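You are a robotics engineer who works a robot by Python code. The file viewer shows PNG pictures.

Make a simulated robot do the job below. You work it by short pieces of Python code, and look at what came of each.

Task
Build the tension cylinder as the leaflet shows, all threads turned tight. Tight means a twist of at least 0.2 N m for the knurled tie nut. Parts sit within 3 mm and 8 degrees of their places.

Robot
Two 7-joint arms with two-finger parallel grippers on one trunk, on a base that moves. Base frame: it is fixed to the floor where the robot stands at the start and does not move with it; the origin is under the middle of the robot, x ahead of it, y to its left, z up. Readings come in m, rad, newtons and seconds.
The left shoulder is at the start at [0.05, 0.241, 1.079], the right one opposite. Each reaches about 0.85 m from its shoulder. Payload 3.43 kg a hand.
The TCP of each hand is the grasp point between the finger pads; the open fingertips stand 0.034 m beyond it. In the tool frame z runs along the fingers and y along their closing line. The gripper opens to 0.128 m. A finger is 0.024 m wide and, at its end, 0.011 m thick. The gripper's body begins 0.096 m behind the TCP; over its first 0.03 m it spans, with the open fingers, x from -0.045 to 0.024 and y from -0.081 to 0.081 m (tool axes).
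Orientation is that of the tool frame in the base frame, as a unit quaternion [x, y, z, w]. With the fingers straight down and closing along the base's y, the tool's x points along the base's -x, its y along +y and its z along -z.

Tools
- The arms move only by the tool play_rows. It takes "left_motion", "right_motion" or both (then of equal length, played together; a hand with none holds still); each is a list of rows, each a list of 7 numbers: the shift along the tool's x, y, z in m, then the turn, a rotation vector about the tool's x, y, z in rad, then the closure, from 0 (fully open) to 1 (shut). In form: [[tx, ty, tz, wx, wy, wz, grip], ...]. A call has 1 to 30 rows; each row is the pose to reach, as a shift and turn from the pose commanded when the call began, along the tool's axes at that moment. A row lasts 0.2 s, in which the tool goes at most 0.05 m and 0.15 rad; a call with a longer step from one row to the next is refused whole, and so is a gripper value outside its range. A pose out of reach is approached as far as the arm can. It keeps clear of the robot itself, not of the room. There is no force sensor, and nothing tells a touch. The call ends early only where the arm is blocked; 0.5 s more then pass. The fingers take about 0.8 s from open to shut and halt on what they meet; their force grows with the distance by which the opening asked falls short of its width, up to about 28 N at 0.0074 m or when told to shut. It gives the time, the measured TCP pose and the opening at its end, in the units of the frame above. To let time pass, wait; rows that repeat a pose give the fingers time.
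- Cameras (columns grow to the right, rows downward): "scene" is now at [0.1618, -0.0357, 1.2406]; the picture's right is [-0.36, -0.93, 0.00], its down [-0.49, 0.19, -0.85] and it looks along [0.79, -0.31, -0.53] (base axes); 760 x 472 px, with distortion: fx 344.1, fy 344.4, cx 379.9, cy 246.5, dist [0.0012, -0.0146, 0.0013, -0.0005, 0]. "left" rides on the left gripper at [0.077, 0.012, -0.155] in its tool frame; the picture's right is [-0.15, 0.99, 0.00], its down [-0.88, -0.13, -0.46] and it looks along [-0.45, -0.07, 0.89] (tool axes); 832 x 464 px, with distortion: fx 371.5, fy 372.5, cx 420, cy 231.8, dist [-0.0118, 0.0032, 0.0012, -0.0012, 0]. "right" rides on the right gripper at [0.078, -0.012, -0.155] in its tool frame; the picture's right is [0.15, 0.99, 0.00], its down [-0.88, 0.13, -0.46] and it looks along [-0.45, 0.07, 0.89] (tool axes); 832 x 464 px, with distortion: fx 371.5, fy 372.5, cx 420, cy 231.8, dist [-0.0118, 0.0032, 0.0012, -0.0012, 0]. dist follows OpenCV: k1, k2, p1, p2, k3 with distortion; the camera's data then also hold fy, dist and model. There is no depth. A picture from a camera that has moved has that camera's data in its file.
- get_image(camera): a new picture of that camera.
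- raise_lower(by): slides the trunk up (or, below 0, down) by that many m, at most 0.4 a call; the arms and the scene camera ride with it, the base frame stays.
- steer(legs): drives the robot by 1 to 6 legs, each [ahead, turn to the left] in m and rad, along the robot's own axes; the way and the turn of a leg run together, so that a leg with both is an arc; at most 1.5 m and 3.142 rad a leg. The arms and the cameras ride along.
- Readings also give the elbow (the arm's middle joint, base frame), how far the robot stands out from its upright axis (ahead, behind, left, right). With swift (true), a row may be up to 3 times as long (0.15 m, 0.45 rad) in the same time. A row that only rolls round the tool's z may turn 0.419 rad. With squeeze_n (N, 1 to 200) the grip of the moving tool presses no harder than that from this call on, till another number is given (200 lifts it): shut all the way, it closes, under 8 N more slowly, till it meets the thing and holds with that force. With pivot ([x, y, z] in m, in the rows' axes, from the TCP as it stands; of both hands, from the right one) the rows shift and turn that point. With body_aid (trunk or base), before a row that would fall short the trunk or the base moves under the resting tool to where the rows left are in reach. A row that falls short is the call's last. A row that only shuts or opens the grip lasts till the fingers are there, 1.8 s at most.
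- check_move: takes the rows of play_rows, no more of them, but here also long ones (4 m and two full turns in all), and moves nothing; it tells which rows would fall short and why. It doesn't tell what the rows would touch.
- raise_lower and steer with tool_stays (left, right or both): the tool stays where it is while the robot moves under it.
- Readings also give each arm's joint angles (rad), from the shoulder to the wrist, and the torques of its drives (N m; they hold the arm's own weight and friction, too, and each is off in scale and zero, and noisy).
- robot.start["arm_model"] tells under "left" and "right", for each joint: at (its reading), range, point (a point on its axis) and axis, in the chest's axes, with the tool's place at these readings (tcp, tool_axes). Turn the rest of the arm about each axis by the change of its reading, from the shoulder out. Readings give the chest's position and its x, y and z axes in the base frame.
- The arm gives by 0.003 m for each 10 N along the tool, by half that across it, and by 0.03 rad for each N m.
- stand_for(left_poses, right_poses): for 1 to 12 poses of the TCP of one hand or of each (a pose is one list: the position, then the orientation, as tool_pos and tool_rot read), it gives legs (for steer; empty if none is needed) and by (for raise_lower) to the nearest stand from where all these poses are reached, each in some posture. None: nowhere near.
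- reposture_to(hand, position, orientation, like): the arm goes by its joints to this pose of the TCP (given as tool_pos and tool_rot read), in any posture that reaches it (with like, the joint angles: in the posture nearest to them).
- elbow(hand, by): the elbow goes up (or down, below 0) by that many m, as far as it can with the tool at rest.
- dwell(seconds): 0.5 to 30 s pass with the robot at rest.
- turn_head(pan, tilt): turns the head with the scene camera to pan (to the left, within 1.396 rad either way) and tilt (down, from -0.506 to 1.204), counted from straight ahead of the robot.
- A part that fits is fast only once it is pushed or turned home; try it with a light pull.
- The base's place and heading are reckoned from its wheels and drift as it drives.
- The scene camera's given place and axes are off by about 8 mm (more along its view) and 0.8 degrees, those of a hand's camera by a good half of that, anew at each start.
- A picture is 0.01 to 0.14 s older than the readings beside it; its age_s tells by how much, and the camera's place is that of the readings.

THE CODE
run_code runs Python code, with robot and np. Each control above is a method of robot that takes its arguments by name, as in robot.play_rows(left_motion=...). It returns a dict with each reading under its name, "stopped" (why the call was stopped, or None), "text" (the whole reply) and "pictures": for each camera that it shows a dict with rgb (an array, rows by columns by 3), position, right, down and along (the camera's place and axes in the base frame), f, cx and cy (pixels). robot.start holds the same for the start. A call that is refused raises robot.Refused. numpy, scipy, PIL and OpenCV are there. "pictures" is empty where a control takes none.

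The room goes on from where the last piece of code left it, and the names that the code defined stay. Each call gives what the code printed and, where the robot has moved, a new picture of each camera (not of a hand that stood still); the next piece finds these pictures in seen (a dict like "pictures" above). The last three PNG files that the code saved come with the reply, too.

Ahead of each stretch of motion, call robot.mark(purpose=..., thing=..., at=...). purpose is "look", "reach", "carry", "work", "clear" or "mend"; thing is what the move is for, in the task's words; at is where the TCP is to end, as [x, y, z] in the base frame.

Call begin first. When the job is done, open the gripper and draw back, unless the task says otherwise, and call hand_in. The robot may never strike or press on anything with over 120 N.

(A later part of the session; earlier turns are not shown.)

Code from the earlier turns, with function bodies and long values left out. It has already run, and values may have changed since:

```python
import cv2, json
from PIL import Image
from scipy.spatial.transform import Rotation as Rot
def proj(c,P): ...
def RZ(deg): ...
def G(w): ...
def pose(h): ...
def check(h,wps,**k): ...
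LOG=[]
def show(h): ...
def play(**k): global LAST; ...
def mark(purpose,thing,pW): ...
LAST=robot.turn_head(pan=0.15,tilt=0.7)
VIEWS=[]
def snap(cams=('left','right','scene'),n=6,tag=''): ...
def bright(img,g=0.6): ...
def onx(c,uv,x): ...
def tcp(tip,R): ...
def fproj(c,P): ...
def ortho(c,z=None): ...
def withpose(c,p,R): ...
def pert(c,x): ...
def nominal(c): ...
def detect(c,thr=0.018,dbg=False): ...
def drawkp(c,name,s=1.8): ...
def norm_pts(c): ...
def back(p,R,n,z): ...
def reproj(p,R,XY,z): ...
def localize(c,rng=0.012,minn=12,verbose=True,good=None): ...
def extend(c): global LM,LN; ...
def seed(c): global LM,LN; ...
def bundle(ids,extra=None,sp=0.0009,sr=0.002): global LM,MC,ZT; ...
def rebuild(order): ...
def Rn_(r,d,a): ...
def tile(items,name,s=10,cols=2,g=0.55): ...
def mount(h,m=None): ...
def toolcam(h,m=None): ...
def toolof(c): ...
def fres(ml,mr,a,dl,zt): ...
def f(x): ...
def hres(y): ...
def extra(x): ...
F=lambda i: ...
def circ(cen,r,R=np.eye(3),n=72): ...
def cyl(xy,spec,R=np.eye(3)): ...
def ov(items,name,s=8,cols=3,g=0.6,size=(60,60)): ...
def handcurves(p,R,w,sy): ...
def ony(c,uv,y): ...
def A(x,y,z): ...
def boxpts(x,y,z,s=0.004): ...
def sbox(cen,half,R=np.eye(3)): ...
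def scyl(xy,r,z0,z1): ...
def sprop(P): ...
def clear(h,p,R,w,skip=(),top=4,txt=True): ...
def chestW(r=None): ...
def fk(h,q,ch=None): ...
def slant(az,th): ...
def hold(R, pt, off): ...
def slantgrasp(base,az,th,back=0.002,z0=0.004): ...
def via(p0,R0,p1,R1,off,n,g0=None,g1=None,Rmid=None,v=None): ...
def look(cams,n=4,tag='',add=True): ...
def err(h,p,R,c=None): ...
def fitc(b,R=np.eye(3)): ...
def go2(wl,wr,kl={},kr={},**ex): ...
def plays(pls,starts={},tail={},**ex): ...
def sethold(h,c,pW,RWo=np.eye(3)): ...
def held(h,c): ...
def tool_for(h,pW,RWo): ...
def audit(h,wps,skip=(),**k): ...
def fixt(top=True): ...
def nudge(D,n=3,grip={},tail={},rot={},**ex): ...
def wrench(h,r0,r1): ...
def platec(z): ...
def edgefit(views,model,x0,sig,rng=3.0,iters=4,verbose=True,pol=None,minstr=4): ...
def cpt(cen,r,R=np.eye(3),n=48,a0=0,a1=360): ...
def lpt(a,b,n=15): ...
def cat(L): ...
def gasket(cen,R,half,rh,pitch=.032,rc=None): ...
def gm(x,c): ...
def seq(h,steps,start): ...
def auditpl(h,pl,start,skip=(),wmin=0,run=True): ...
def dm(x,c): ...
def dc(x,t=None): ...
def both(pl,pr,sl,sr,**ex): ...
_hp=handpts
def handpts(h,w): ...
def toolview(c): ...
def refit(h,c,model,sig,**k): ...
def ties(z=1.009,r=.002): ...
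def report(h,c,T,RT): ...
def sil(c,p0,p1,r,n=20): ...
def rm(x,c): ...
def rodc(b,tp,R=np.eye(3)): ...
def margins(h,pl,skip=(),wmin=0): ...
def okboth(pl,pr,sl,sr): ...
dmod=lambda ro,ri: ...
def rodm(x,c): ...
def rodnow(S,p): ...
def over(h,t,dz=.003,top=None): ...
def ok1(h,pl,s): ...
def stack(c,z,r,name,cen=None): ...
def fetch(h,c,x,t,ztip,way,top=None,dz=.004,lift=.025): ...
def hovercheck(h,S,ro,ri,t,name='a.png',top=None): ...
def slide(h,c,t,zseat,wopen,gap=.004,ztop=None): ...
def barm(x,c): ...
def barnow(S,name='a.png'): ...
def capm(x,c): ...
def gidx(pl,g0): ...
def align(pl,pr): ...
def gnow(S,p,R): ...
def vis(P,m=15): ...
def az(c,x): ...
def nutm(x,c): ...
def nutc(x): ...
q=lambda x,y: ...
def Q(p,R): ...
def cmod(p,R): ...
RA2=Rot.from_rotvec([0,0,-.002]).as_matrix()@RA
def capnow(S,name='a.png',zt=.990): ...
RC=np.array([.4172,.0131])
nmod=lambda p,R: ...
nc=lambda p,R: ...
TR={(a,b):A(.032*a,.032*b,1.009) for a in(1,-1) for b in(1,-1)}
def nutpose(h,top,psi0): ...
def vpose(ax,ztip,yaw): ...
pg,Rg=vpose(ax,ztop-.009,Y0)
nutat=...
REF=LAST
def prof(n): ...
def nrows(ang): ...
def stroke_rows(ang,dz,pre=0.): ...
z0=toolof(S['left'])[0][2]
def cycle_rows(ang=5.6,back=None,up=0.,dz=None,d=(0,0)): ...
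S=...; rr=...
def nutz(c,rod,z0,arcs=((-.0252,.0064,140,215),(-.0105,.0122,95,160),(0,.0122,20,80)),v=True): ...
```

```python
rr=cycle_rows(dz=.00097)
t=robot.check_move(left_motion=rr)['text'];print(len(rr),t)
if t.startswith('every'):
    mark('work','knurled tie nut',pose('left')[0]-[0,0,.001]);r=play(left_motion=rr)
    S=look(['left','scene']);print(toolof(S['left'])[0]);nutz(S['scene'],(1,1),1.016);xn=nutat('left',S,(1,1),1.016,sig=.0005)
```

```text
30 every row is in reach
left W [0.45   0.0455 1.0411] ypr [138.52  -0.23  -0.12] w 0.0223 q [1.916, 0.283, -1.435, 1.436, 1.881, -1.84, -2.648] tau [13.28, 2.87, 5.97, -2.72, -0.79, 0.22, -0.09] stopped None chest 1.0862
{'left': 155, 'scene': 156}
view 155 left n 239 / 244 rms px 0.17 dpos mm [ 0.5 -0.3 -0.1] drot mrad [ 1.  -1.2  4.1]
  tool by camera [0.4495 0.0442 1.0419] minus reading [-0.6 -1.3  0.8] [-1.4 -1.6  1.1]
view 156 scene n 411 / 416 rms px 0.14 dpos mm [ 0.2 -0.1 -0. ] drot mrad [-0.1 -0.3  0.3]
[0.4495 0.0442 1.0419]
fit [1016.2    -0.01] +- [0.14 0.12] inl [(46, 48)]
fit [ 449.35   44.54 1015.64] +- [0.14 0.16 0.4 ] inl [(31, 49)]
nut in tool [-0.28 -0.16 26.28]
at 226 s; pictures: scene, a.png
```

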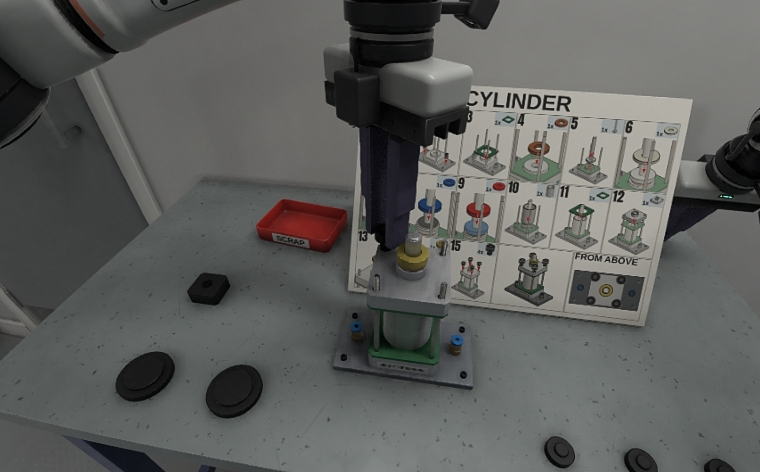

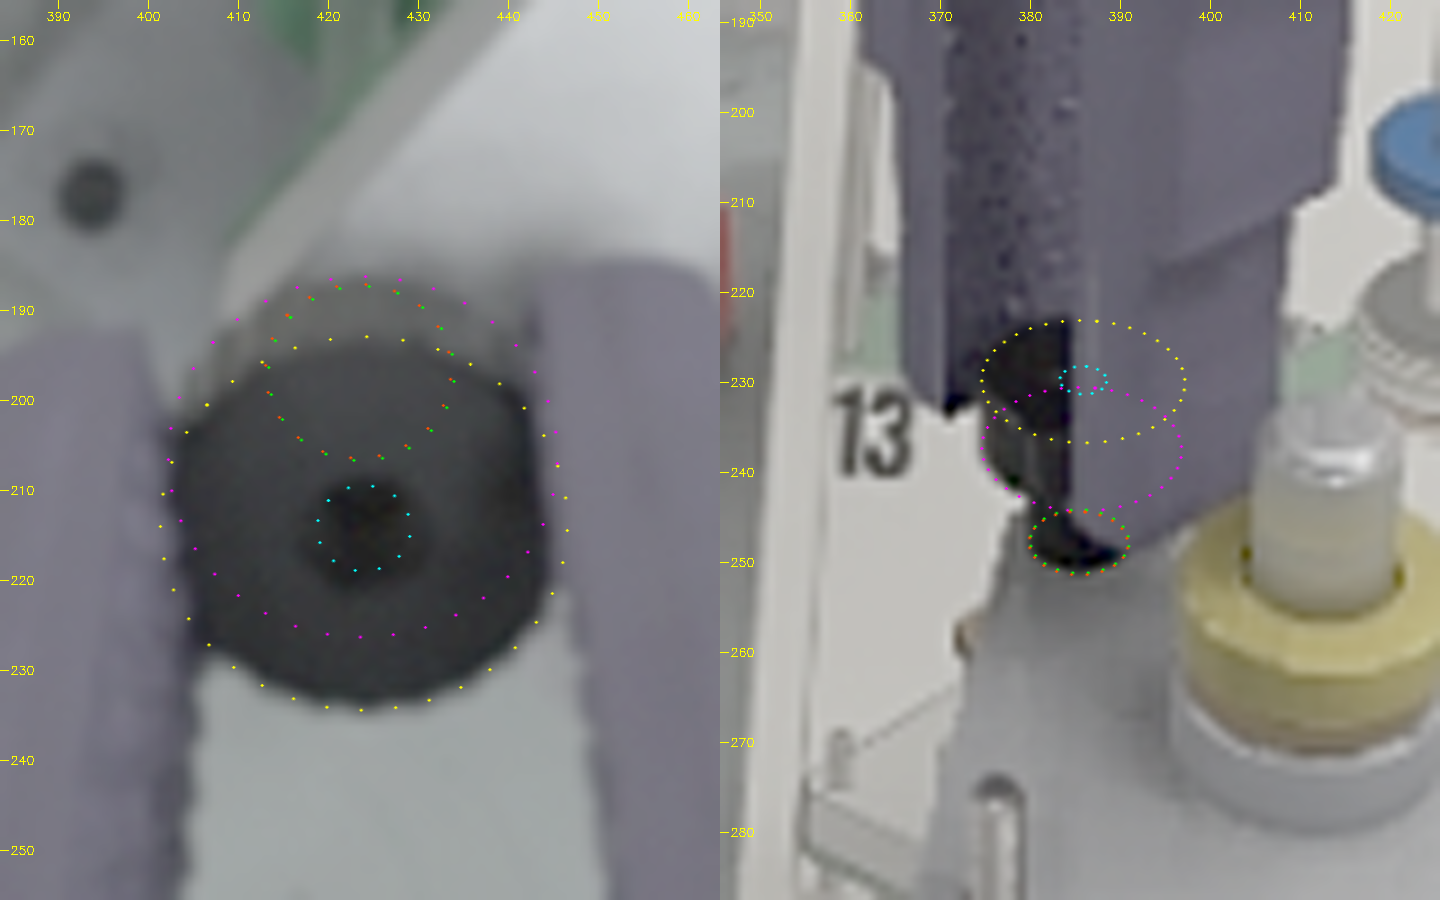

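```python
rr=cycle_rows(ang=2.3,back=5.6,up=-.0005)
t=robot.check_move(left_motion=rr)['text'];print(len(rr),t)
mark('work','knurled tie nut',pose('left')[0]-[0,0,.001]);r=play(left_motion=rr)
tot=2.3;hist=[(tot,LAST['left_joint torques'][6])]
while tot<5.5 and not r['stopped'] and abs(LAST['left_joint torques'][6])<.28:
    r=play(left_motion=[[0,0,.00005*i,0,0,.275*i,1.] for i in(1,2,3)]);tot+=.825;hist.append((tot,LAST['left_joint torques'][6]))
print(hist)
S=look(['left','scene']);nutz(S['scene'],(1,1),1.0157);xn=nutat('left',S,(1,1),1.0155,sig=.0005)
```

```text
23 every row is in reach
left W [0.4501 0.0448 1.0416] ypr [-32.14   0.     0.  ] w 0.0223 q [2.131, 0.281, -1.74, 1.442, 2.103, -1.642, 0.569] tau [14.03, 3.69, 6.13, -3.94, -0.42, -0.05, -0.08] stopped None chest 1.0862
left W [0.45   0.0448 1.0414] ypr [-79.41   0.09   0.07] w 0.0223 q [2.061, 0.29, -1.639, 1.443, 2.026, -1.703, -0.22] tau [11.67, 2.49, 5.24, -2.62, -0.11, 0.05, 0.02] stopped None chest 1.0861
left W [0.45   0.0448 1.0413] ypr [-126.73    0.13   -0.09] w 0.0223 q [1.995, 0.291, -1.546, 1.44, 1.96, -1.765, -1.021] tau [12.02, 1.72, 5.49, -2.2, -0.14, -0.1, -0.11] stopped None chest 1.0861
left W [0.4499 0.0448 1.0412] ypr [-174.17    0.11   -0.02] w 0.0223 q [1.925, 0.288, -1.45, 1.447, 1.888, -1.826, -1.82] tau [12.98, 1.75, 6.07, -1.96, -0.25, -0.15, -0.1] stopped None chest 1.0871
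left W [0.4492 0.0451 1.0387] ypr [138.52  -0.32  -0.05] w 0.0223 q [1.916, 0.286, -1.443, 1.442, 1.883, -1.833, -2.648] tau [12.31, 1.37, 5.29, -1.7, -0.03, -0.02, -0.12] stopped None chest 1.0873
[(2.3, -0.08), (3.125, 0.02), (3.95, -0.11), (4.775, -0.1), (5.6000000000000005, -0.12)]
{'left': 157, 'scene': 158}
view 157 left n 239 / 246 rms px 0.18 dpos mm [-0.4  0.3 -0.1] drot mrad [ 0.1 -1.8 -0.4]
  tool by camera [0.4494 0.0443 1.0397] minus reading [ 0.2 -0.8  1. ] [-0.9 -2.2 -0.2]
view 158 scene n 403 / 405 rms px 0.15 dpos mm [ 0.2 -0.2  0.1] drot mrad [-0.1 -0.3  0.3]
fit [1015.37   -0.01] +- [0.13 0.12] inl [(48, 48)]
fit [ 449.54   44.32 1015.13] +- [0.15 0.15 0.4 ] inl [(31, 50)]
nut in tool [ 0.16 -0.12 24.61]
at 237 s; pictures: scene, a.png
```

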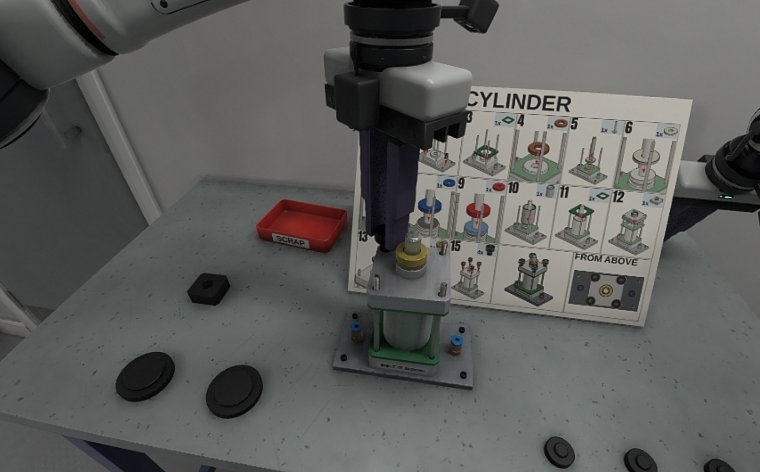

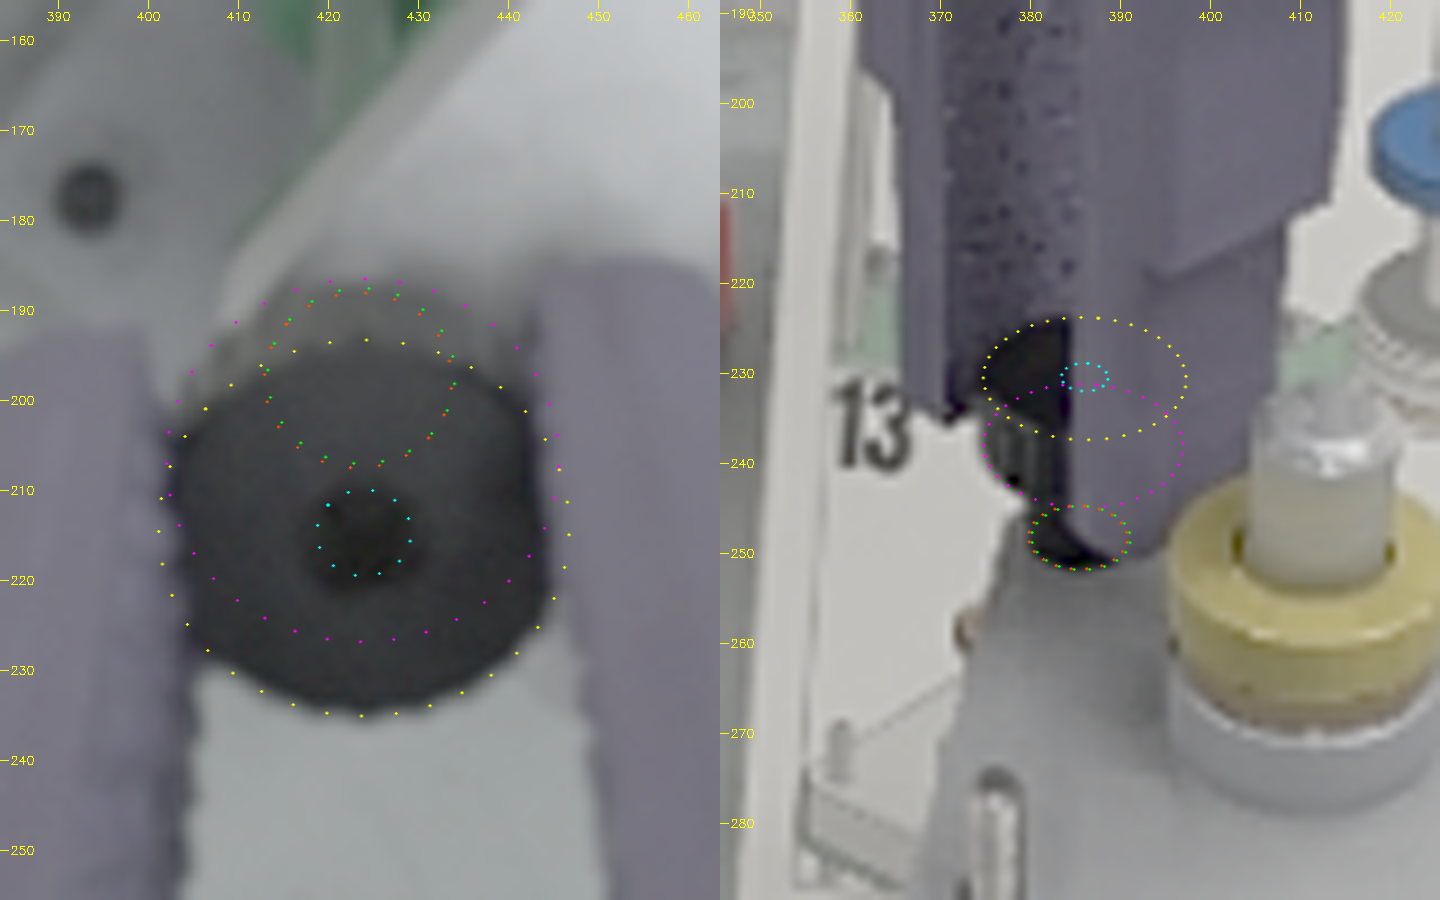

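```python
cvs=[np.repeat(gasket(np.r_[RC,.990],RA2,.041,.00355)[0],2,0),np.repeat(gasket(np.r_[RC,.9715],RA2,.041,.00355)[0],2,0),circ(np.r_[RC,1.0153],.0158)]
ov([(VIEWS[i],np.r_[RC,.985],cvs) for i in(156,158)],'a.png',s=7,size=(110,120),g=.6)
def captop(c,v=True):
    def m(x,c_):
        R=Rot.from_rotvec(x[3:]).as_matrix()@RA2;p=x[:3]
        L=[lpt(p+R@[-.041,-.033,0],p+R@[-.041,.033,0],20),lpt(p+R@[-.033,-.041,0],p+R@[.033,-.041,0],20),lpt(p+R@[-.041,-.033,-.0185],p+R@[-.041,.033,-.0185],20),lpt(p+R@[-.033,.041,0],p+R@[.0,.041,0],10)]
        return cat(L+[cpt(p+R@[0,0,.0253],.0158,R,24,60,300)])
    return edgefit([c],m,np.r_[RC,.990,0,0,0],[.0005,.0005,.002,.03,.03,.005],rng=3)
for i in(139,150,156,158): captop(VIEWS[i])
ov([(VIEWS[i],np.r_[RC,.985],cvs) for i in(155,157)],'b.png',s=4,size=(200,190),g=.6)
```

```text
fit [417.56  13.41 991.06   0.38 -21.52   0.61] +- [ 0.4   0.14  0.55  6.06 10.34  4.11] inl [(67, 77)]
fit [417.52  13.36 991.12  -3.42 -24.65   0.02] +- [ 0.39  0.11  0.54  5.5  10.52  3.85] inl [(74, 90)]
fit [417.57  13.46 991.03  -2.55 -21.54   3.52] +- [ 0.39  0.12  0.53  5.66 10.44  3.97] inl [(76, 90)]
fit [417.79  13.68 992.51 -37.6    9.77   2.42] +- [ 0.38  0.11  0.49  5.72 10.2   3.92] inl [(74, 89)]
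at 237 s; pictures: a.png, b.png
```

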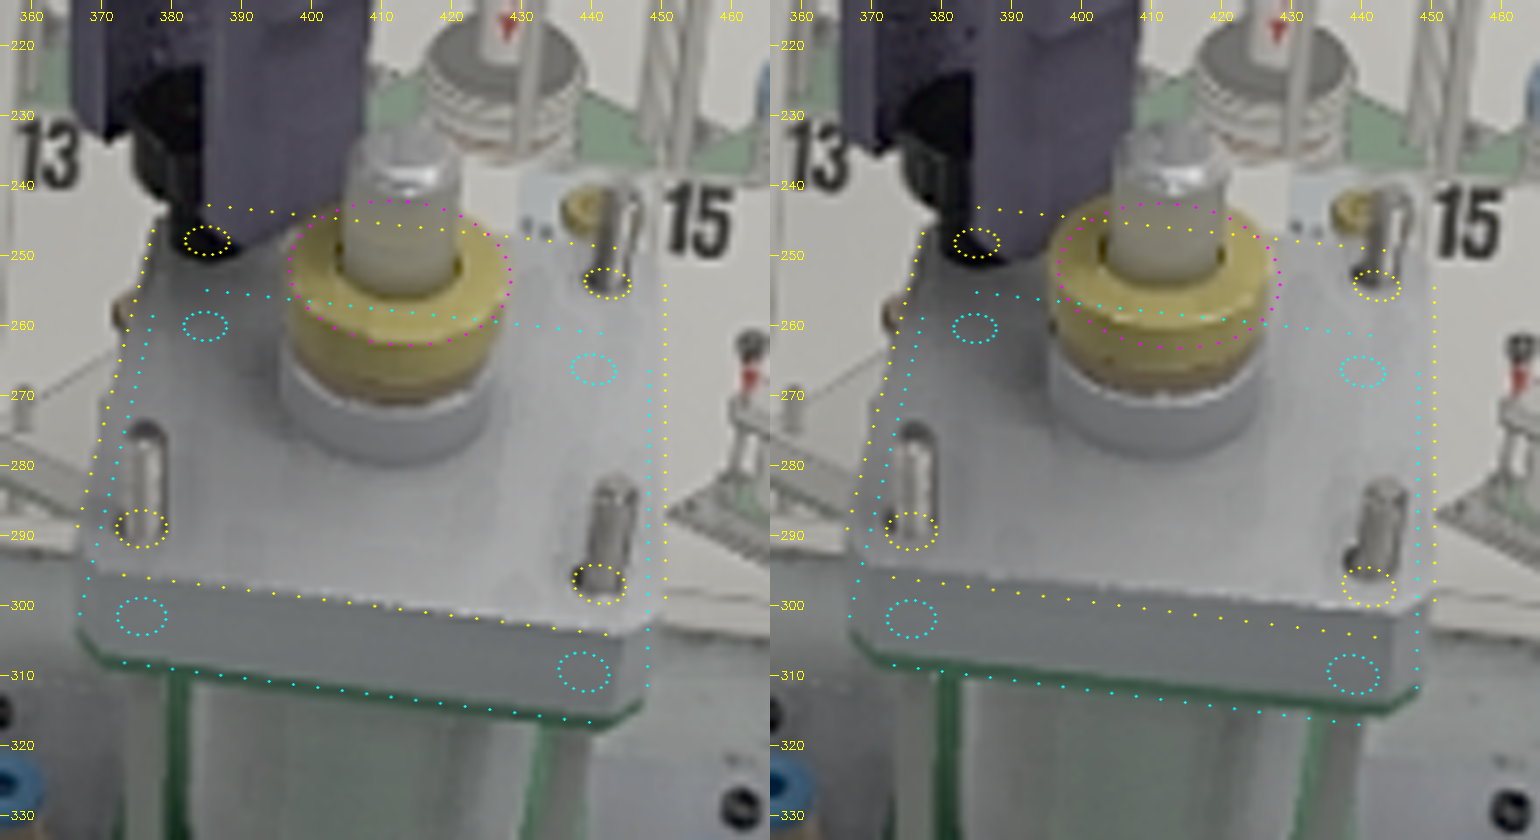

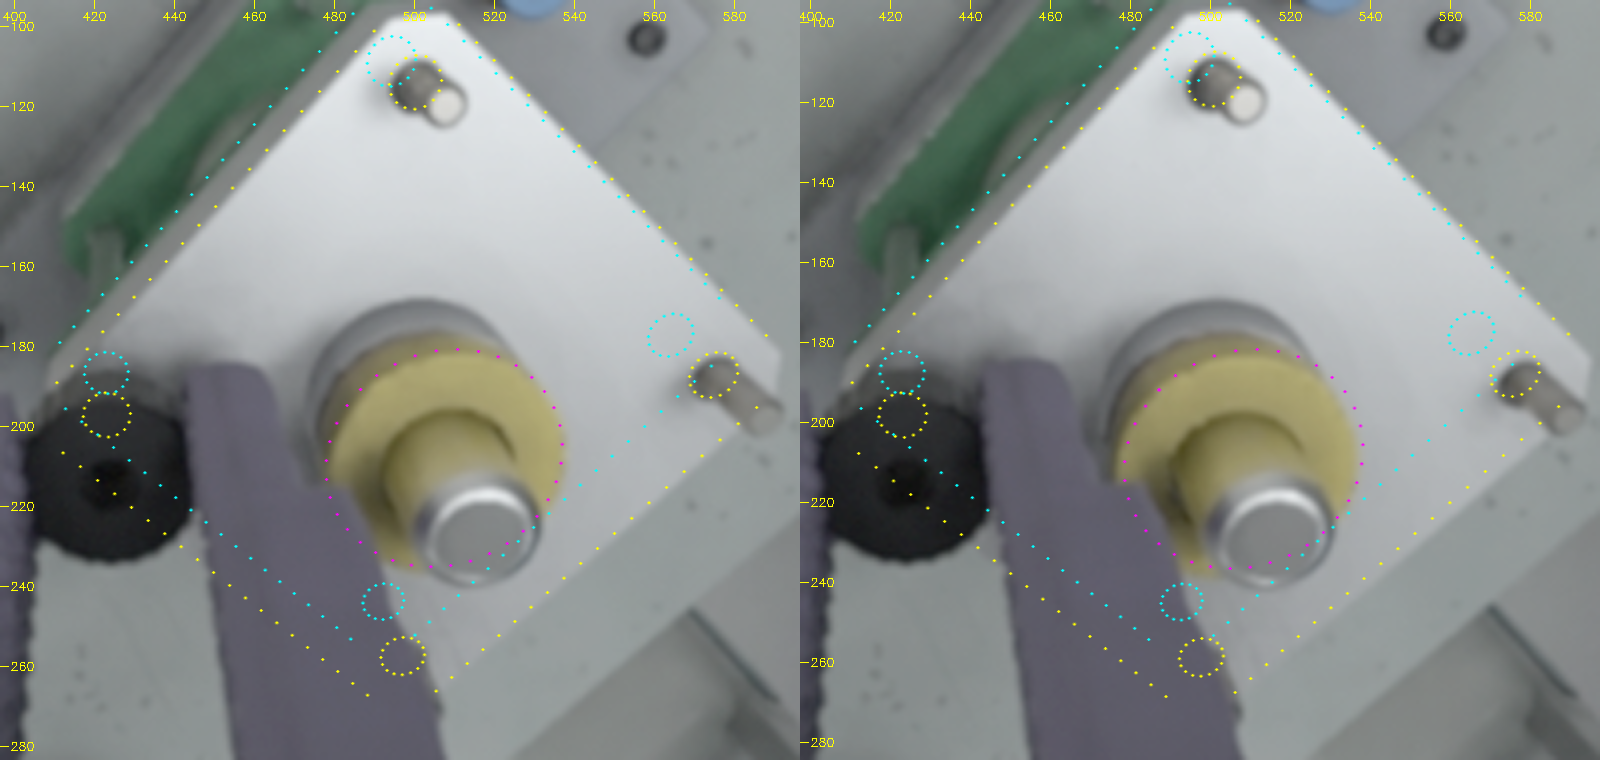

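```python
mark('mend','knurled tie nut',pose('left')[0]+[0,0,.0006])
n_=10;v=np.ones(n_);v[0]=v[-1]=.7;pf=np.cumsum(v)/v.sum()
r=play(left_motion=[[0,0,float(-.001*t),0,0,float(-3.6*t),1.] for t in pf])
S=look(['left','scene']);captop(S['scene']);nutz(S['scene'],(1,1),1.016)
ov([(VIEWS[i],np.r_[RC,.985],cvs) for i in(156,S['scene']['id'])],'a.png',s=7,size=(110,120),g=.6)
```

```text
left W [0.4497 0.046  1.0397] ypr [-14.85   0.12  -0.3 ] w 0.0223 q [2.222, 0.264, -1.873, 1.443, 2.206, -1.56, 0.82] tau [11.81, 1.95, 4.43, -3.16, 0.07, 0.16, 0.04] stopped None chest 1.0876
{'left': 159, 'scene': 160}
view 159 left n 335 / 343 rms px 0.20 dpos mm [ 0.1 -0.3  1.3] drot mrad [ 0.3  1.2 -1.3]
  tool by camera [0.4496 0.0449 1.0403] minus reading [-0.1 -1.1  0.6] [ 1.3 -0.5 -1.1]
view 160 scene n 419 / 423 rms px 0.15 dpos mm [ 0.1 -0.2 -0. ] drot mrad [-0.1 -0.6  0.3]
fit [417.69  13.39 992.02  -1.9  -11.25   1.2 ] +- [ 0.38  0.1   0.51  5.4  10.41  3.64] inl [(81, 89)]
fit [1015.93   -0.07] +- [0.15 0.13] inl [(44, 48)]
at 240 s; pictures: scene, left, a.png
```

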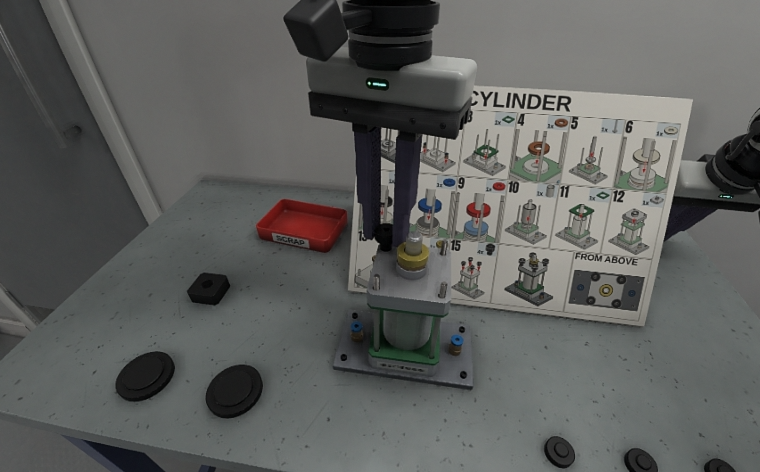

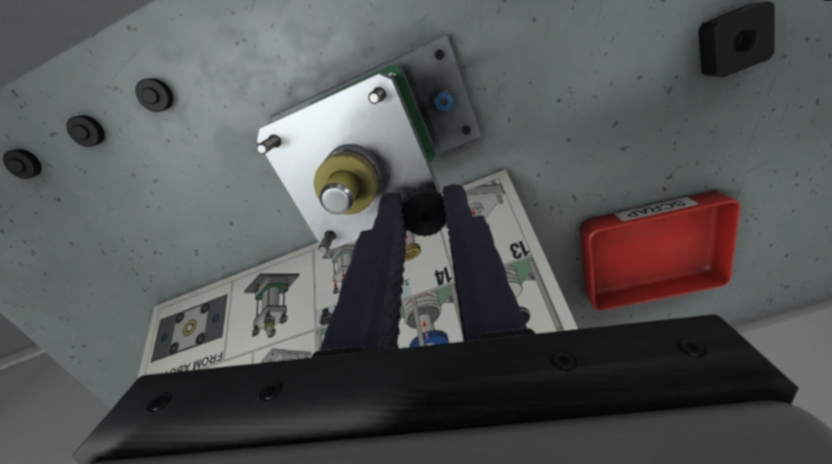

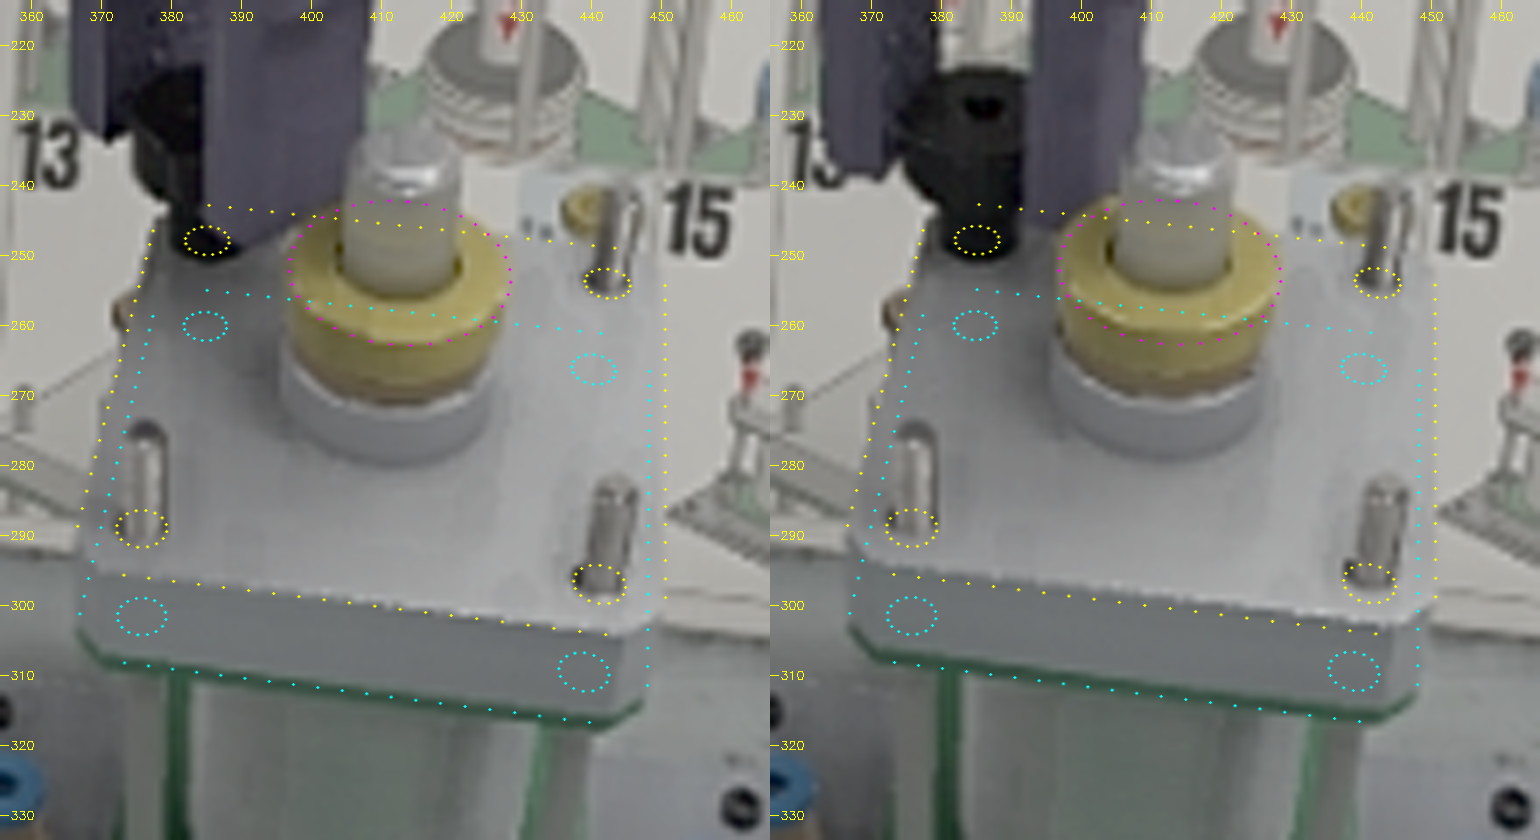

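```python
def capfit(views):
    def m(x,c_):
        R=Rot.from_rotvec(x[3:]).as_matrix()@RA2;p=x[:3]
        L=[]
        for k in range(4):
            Q_=R@RZ(90*k);L.append(lpt(p+Q_@[.041,-.03,0],p+Q_@[.041,.03,0],24))
        if c_['cam']=='scene': L.append(lpt(p+R@[-.041,-.033,-.0185],p+R@[-.041,.033,-.0185],20))
        return cat(L)
    x=edgefit(views,m,np.r_[RC,.9903,0,0,0],[.001,.001,.002,.03,.03,.01],rng=2.5)
    R=Rot.from_rotvec(x[3:]).as_matrix();print('   corners z',{k:round(float((x[:3]+R@[.032*k[0],.032*k[1],0])[2])*1e3,2) for k in TR});return x
for a_,b_ in((137,139),(147,148),(153,154),(155,156),(157,158),(159,160)): capfit([VIEWS[a_],VIEWS[b_]])
```

```text
fit [416.87  13.51 990.77  -1.55   0.89  -2.36] +- [0.08 0.08 0.14 2.42 2.43 2.11] inl [(74, 81), (66, 87)]
   corners z {(1, 1): 990.69, (1, -1): 990.79, (-1, 1): 990.75, (-1, -1): 990.85}
fit [417.03  13.29 990.88   1.61  -0.38   0.3 ] +- [0.05 0.05 0.14 4.64 4.05 1.87] inl [(78, 86), (64, 95)]
   corners z {(1, 1): 990.94, (1, -1): 990.84, (-1, 1): 990.91, (-1, -1): 990.81}
fit [416.98  13.35 991.4    1.03 -11.79   0.86] +- [0.05 0.05 0.14 5.14 3.3  1.91] inl [(70, 72), (76, 97)]
   corners z {(1, 1): 991.81, (1, -1): 991.75, (-1, 1): 991.06, (-1, -1): 990.99}
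fit [417.    13.34 991.27   0.8  -10.05  -0.87] +- [0.05 0.05 0.13 4.97 3.14 1.95] inl [(70, 73), (69, 97)]
   corners z {(1, 1): 991.62, (1, -1): 991.57, (-1, 1): 990.98, (-1, -1): 990.93}
fit [417.42  13.56 992.52 -33.27  22.64   2.5 ] +- [0.06 0.05 0.15 5.3  3.75 1.99] inl [(67, 70), (70, 99)]
   corners z {(1, 1): 990.73, (1, -1): 992.86, (-1, 1): 992.18, (-1, -1): 994.31}
fit [417.91  13.28 990.97 -10.39  10.76  -3.17] +- [0.05 0.06 0.15 4.35 3.79 1.94] inl [(70, 76), (77, 98)]
   corners z {(1, 1): 990.3, (1, -1): 990.96, (-1, 1): 990.98, (-1, -1): 991.65}
at 240 s; pictures: none, as the robot has not moved
```

```python
def wl(x,z): return np.array([[x,y,z] for y in np.linspace(-1.6,-.2,240)])
def showl(i,box,s,lines,g=.6):
    c=VIEWS[i];cf=c.get('fit') or nominal(c);x0,y0,x1,y1=box
    im=cv2.resize(bright(c['rgb'][y0:y1,x0:x1],g),None,fx=s,fy=s,interpolation=cv2.INTER_CUBIC).copy()
    for k,L_ in enumerate(lines):
        L_=L_[(L_-cf['position'])@cf['along']>.05];uv=(proj(cf,L_)-[x0,y0]+.5)*s-.5
        for t in uv[::3]:
            if abs(t).max()<3000: cv2.circle(im,tuple(int(round(x*16)) for x in t),18,[(255,255,0),(0,255,255),(255,0,255),(0,255,0),(255,80,0)][k%5],-1,cv2.LINE_AA,4)
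    return im
Ls=[wl(.793,0),wl(.793,.08),wl(.82,0),wl(.82,.08)]
Image.fromarray(np.hstack([showl(103,(430,240,530,360),6,Ls),showl(140,(10,260,150,380),6,Ls)])).save('a.png')
Image.fromarray(bright(VIEWS[9]['rgb'],.7)).resize((1520,944),Image.LANCZOS).save('b.png')
Image.fromarray(bright(VIEWS[6]['rgb'],.7)).resize((1664,928),Image.LANCZOS).save('c.png')
```

```text
at 240 s; pictures: a.png, b.png, c.png
```

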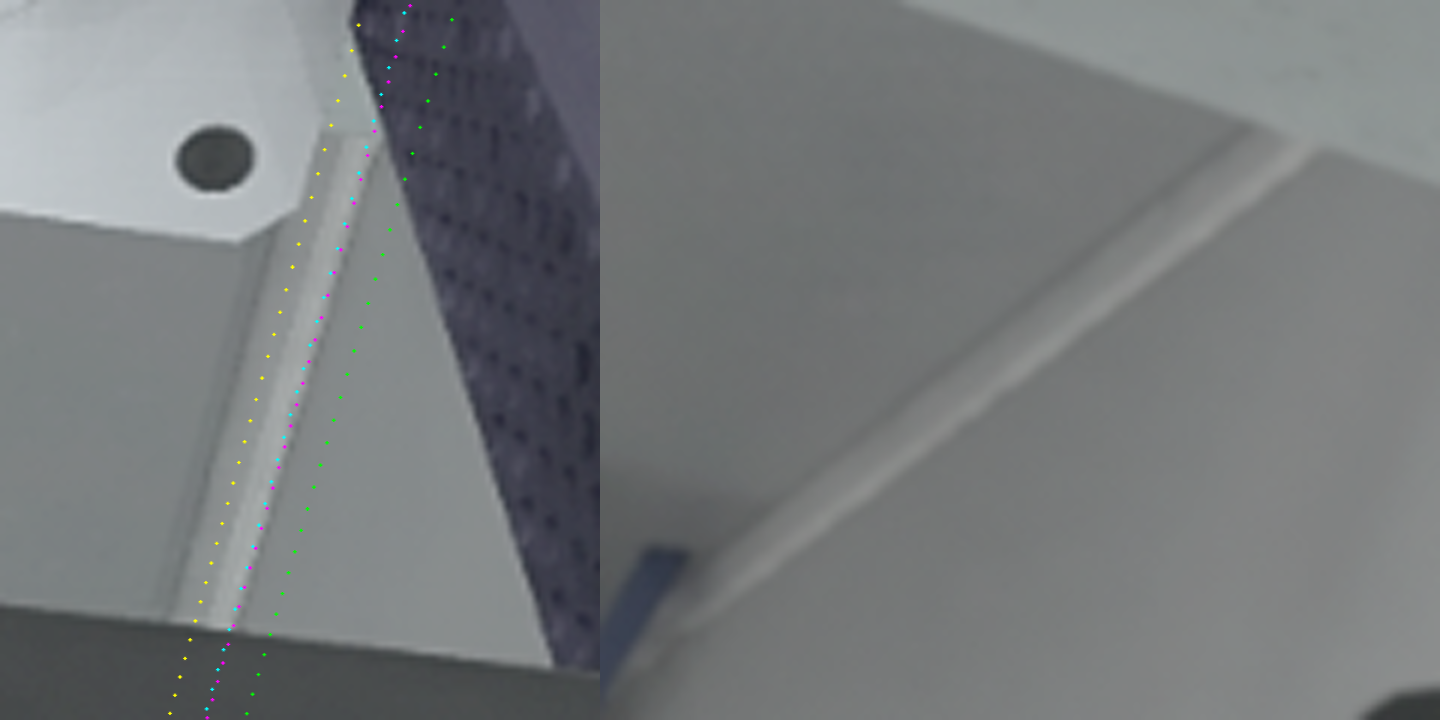

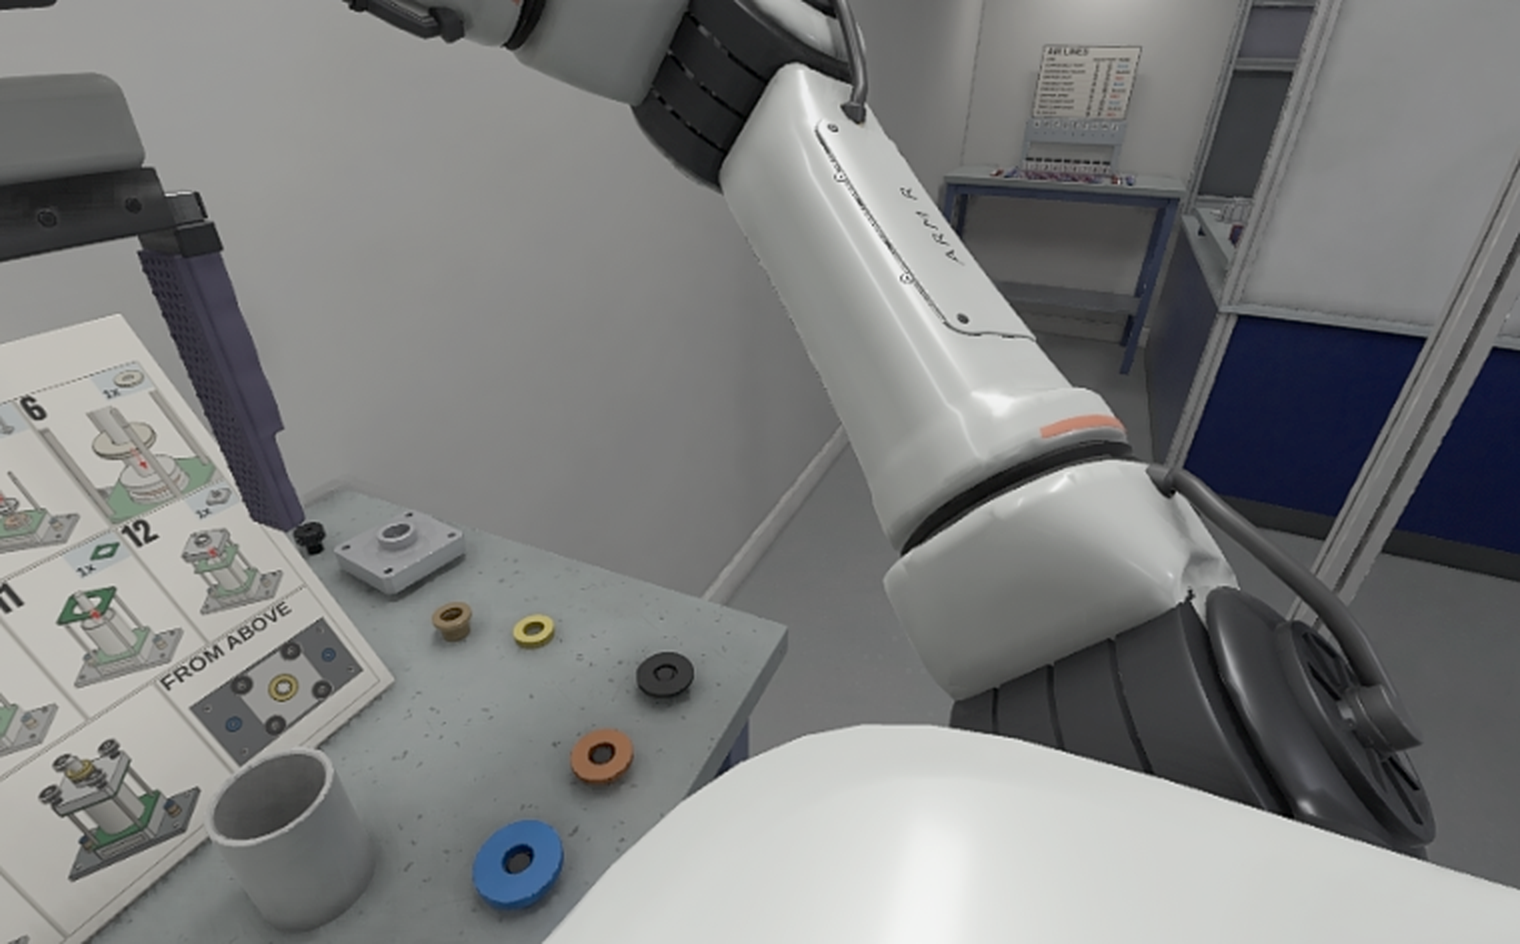

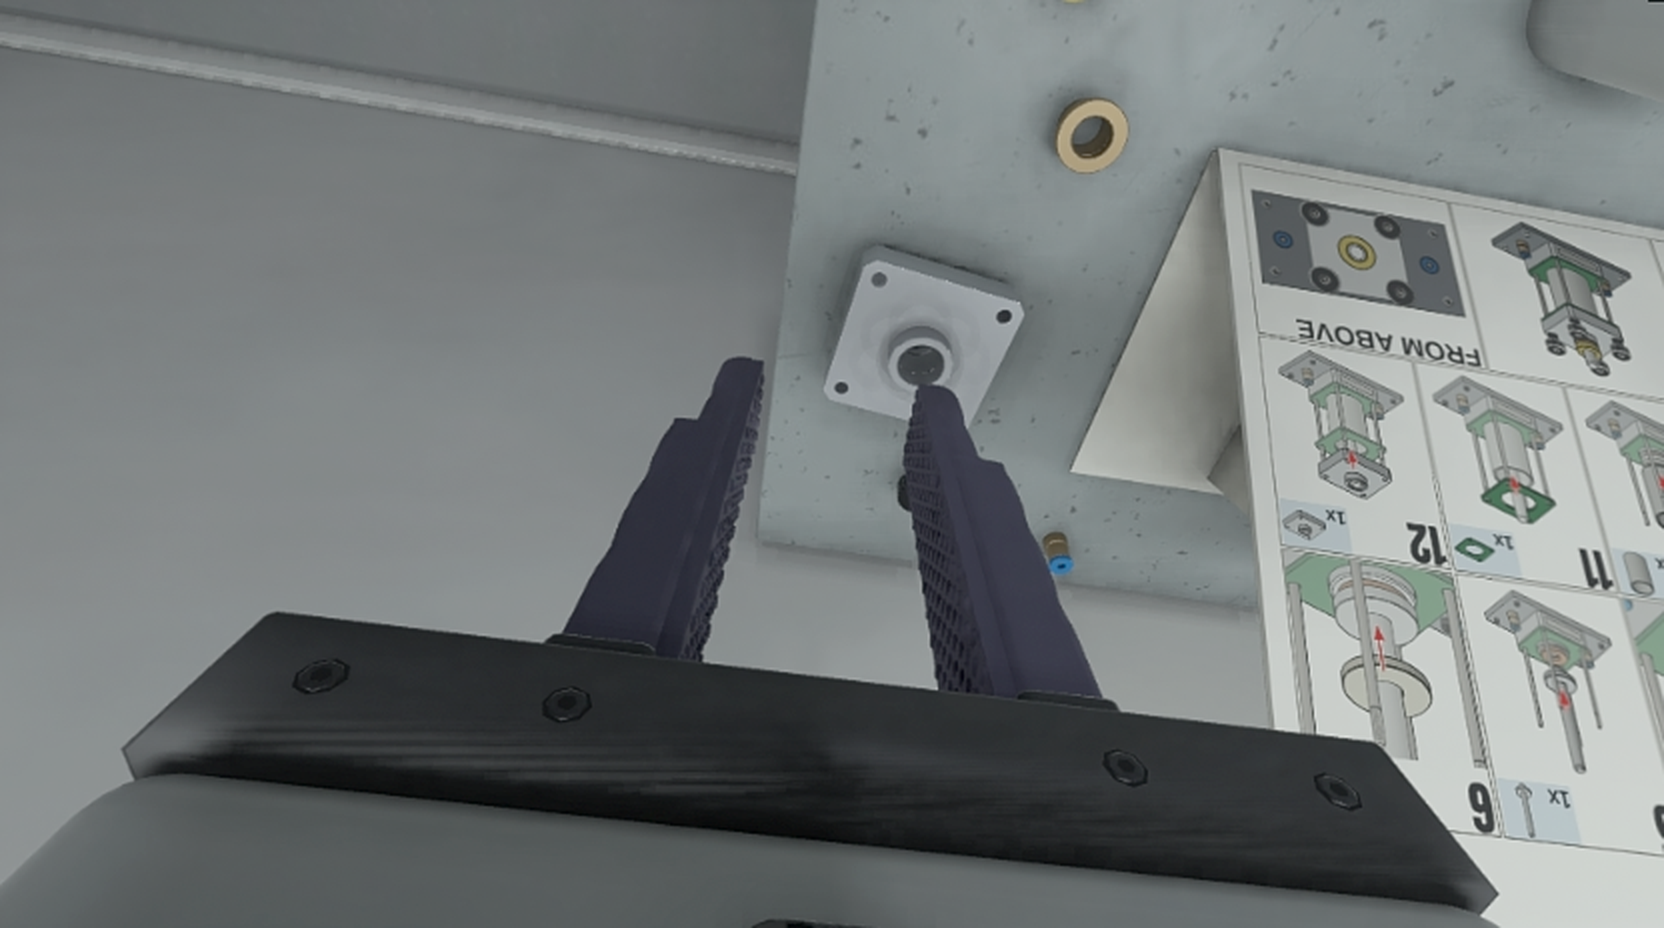

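```python
rngs={6:(-1.6,-.75),103:(-1.25,-.75),9:(-2.0,-1.35),140:(-2.6,-1.7)}
def sk(x,c):
    y0_,y1_=rngs[c['id']];f=lambda xx,z:lpt(np.array([xx+x[3]*y0_,y0_,z]),np.array([xx+x[3]*y1_,y1_,z]),30)
    return cat([f(x[0],0),f(x[0],x[2]),f(x[1],x[2])])
xs=edgefit([VIEWS[i] for i in(6,103,9,140)],sk,[.78,.795,.08,0],[.01,.01,.02,.005],rng=2.5,iters=5,minstr=2)
Ls=[np.array([[xx+xs[3]*y,y,z] for y in np.linspace(-2.6,-.2,600)]) for xx,z in((xs[0],0),(xs[0],xs[2]),(xs[1],xs[2]))]
Image.fromarray(np.hstack([showl(103,(430,240,510,360),6,Ls),showl(6,(300,20,400,140),6,Ls),showl(9,(340,200,430,320),6,Ls)])).save('a.png')
def handov(i,h,tv,box,s):
    c=VIEWS[i];p,R=toolof(VIEWS[tv]);x0,y0,x1,y1=box
    im=cv2.resize(bright(c['rgb'][y0:y1,x0:x1],.55),None,fx=s,fy=s,interpolation=cv2.INTER_CUBIC).copy()
    for k,(n_,P_) in enumerate(_hp(h,VIEWS[tv]['w']).items()):
        if n_ in('tip','finger'): continue
        uv=((proj(c['fit'],P_@R.T+p)-[x0,y0]+.5)*s-.5).astype(np.float32);hu=cv2.convexHull(uv).astype(np.int32)
        cv2.polylines(im,[hu],True,[(255,255,0),(0,255,255),(255,0,255),(0,255,0),(255,80,0)][k%5],1,cv2.LINE_AA)
    return im
Image.fromarray(handov(121,'right',120,(260,0,560,230),5)).save('b.png')
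Image.fromarray(handov(110,'left',108,(60,30,360,220),5)).save('c.png')
```

```text
fit [782.75 800.21  80.86   2.6 ] +- [0.55 0.67 1.05 0.39] inl [(78, 88), (43, 61), (47, 90), (32, 49)]
at 240 s; pictures: a.png, b.png, c.png
```

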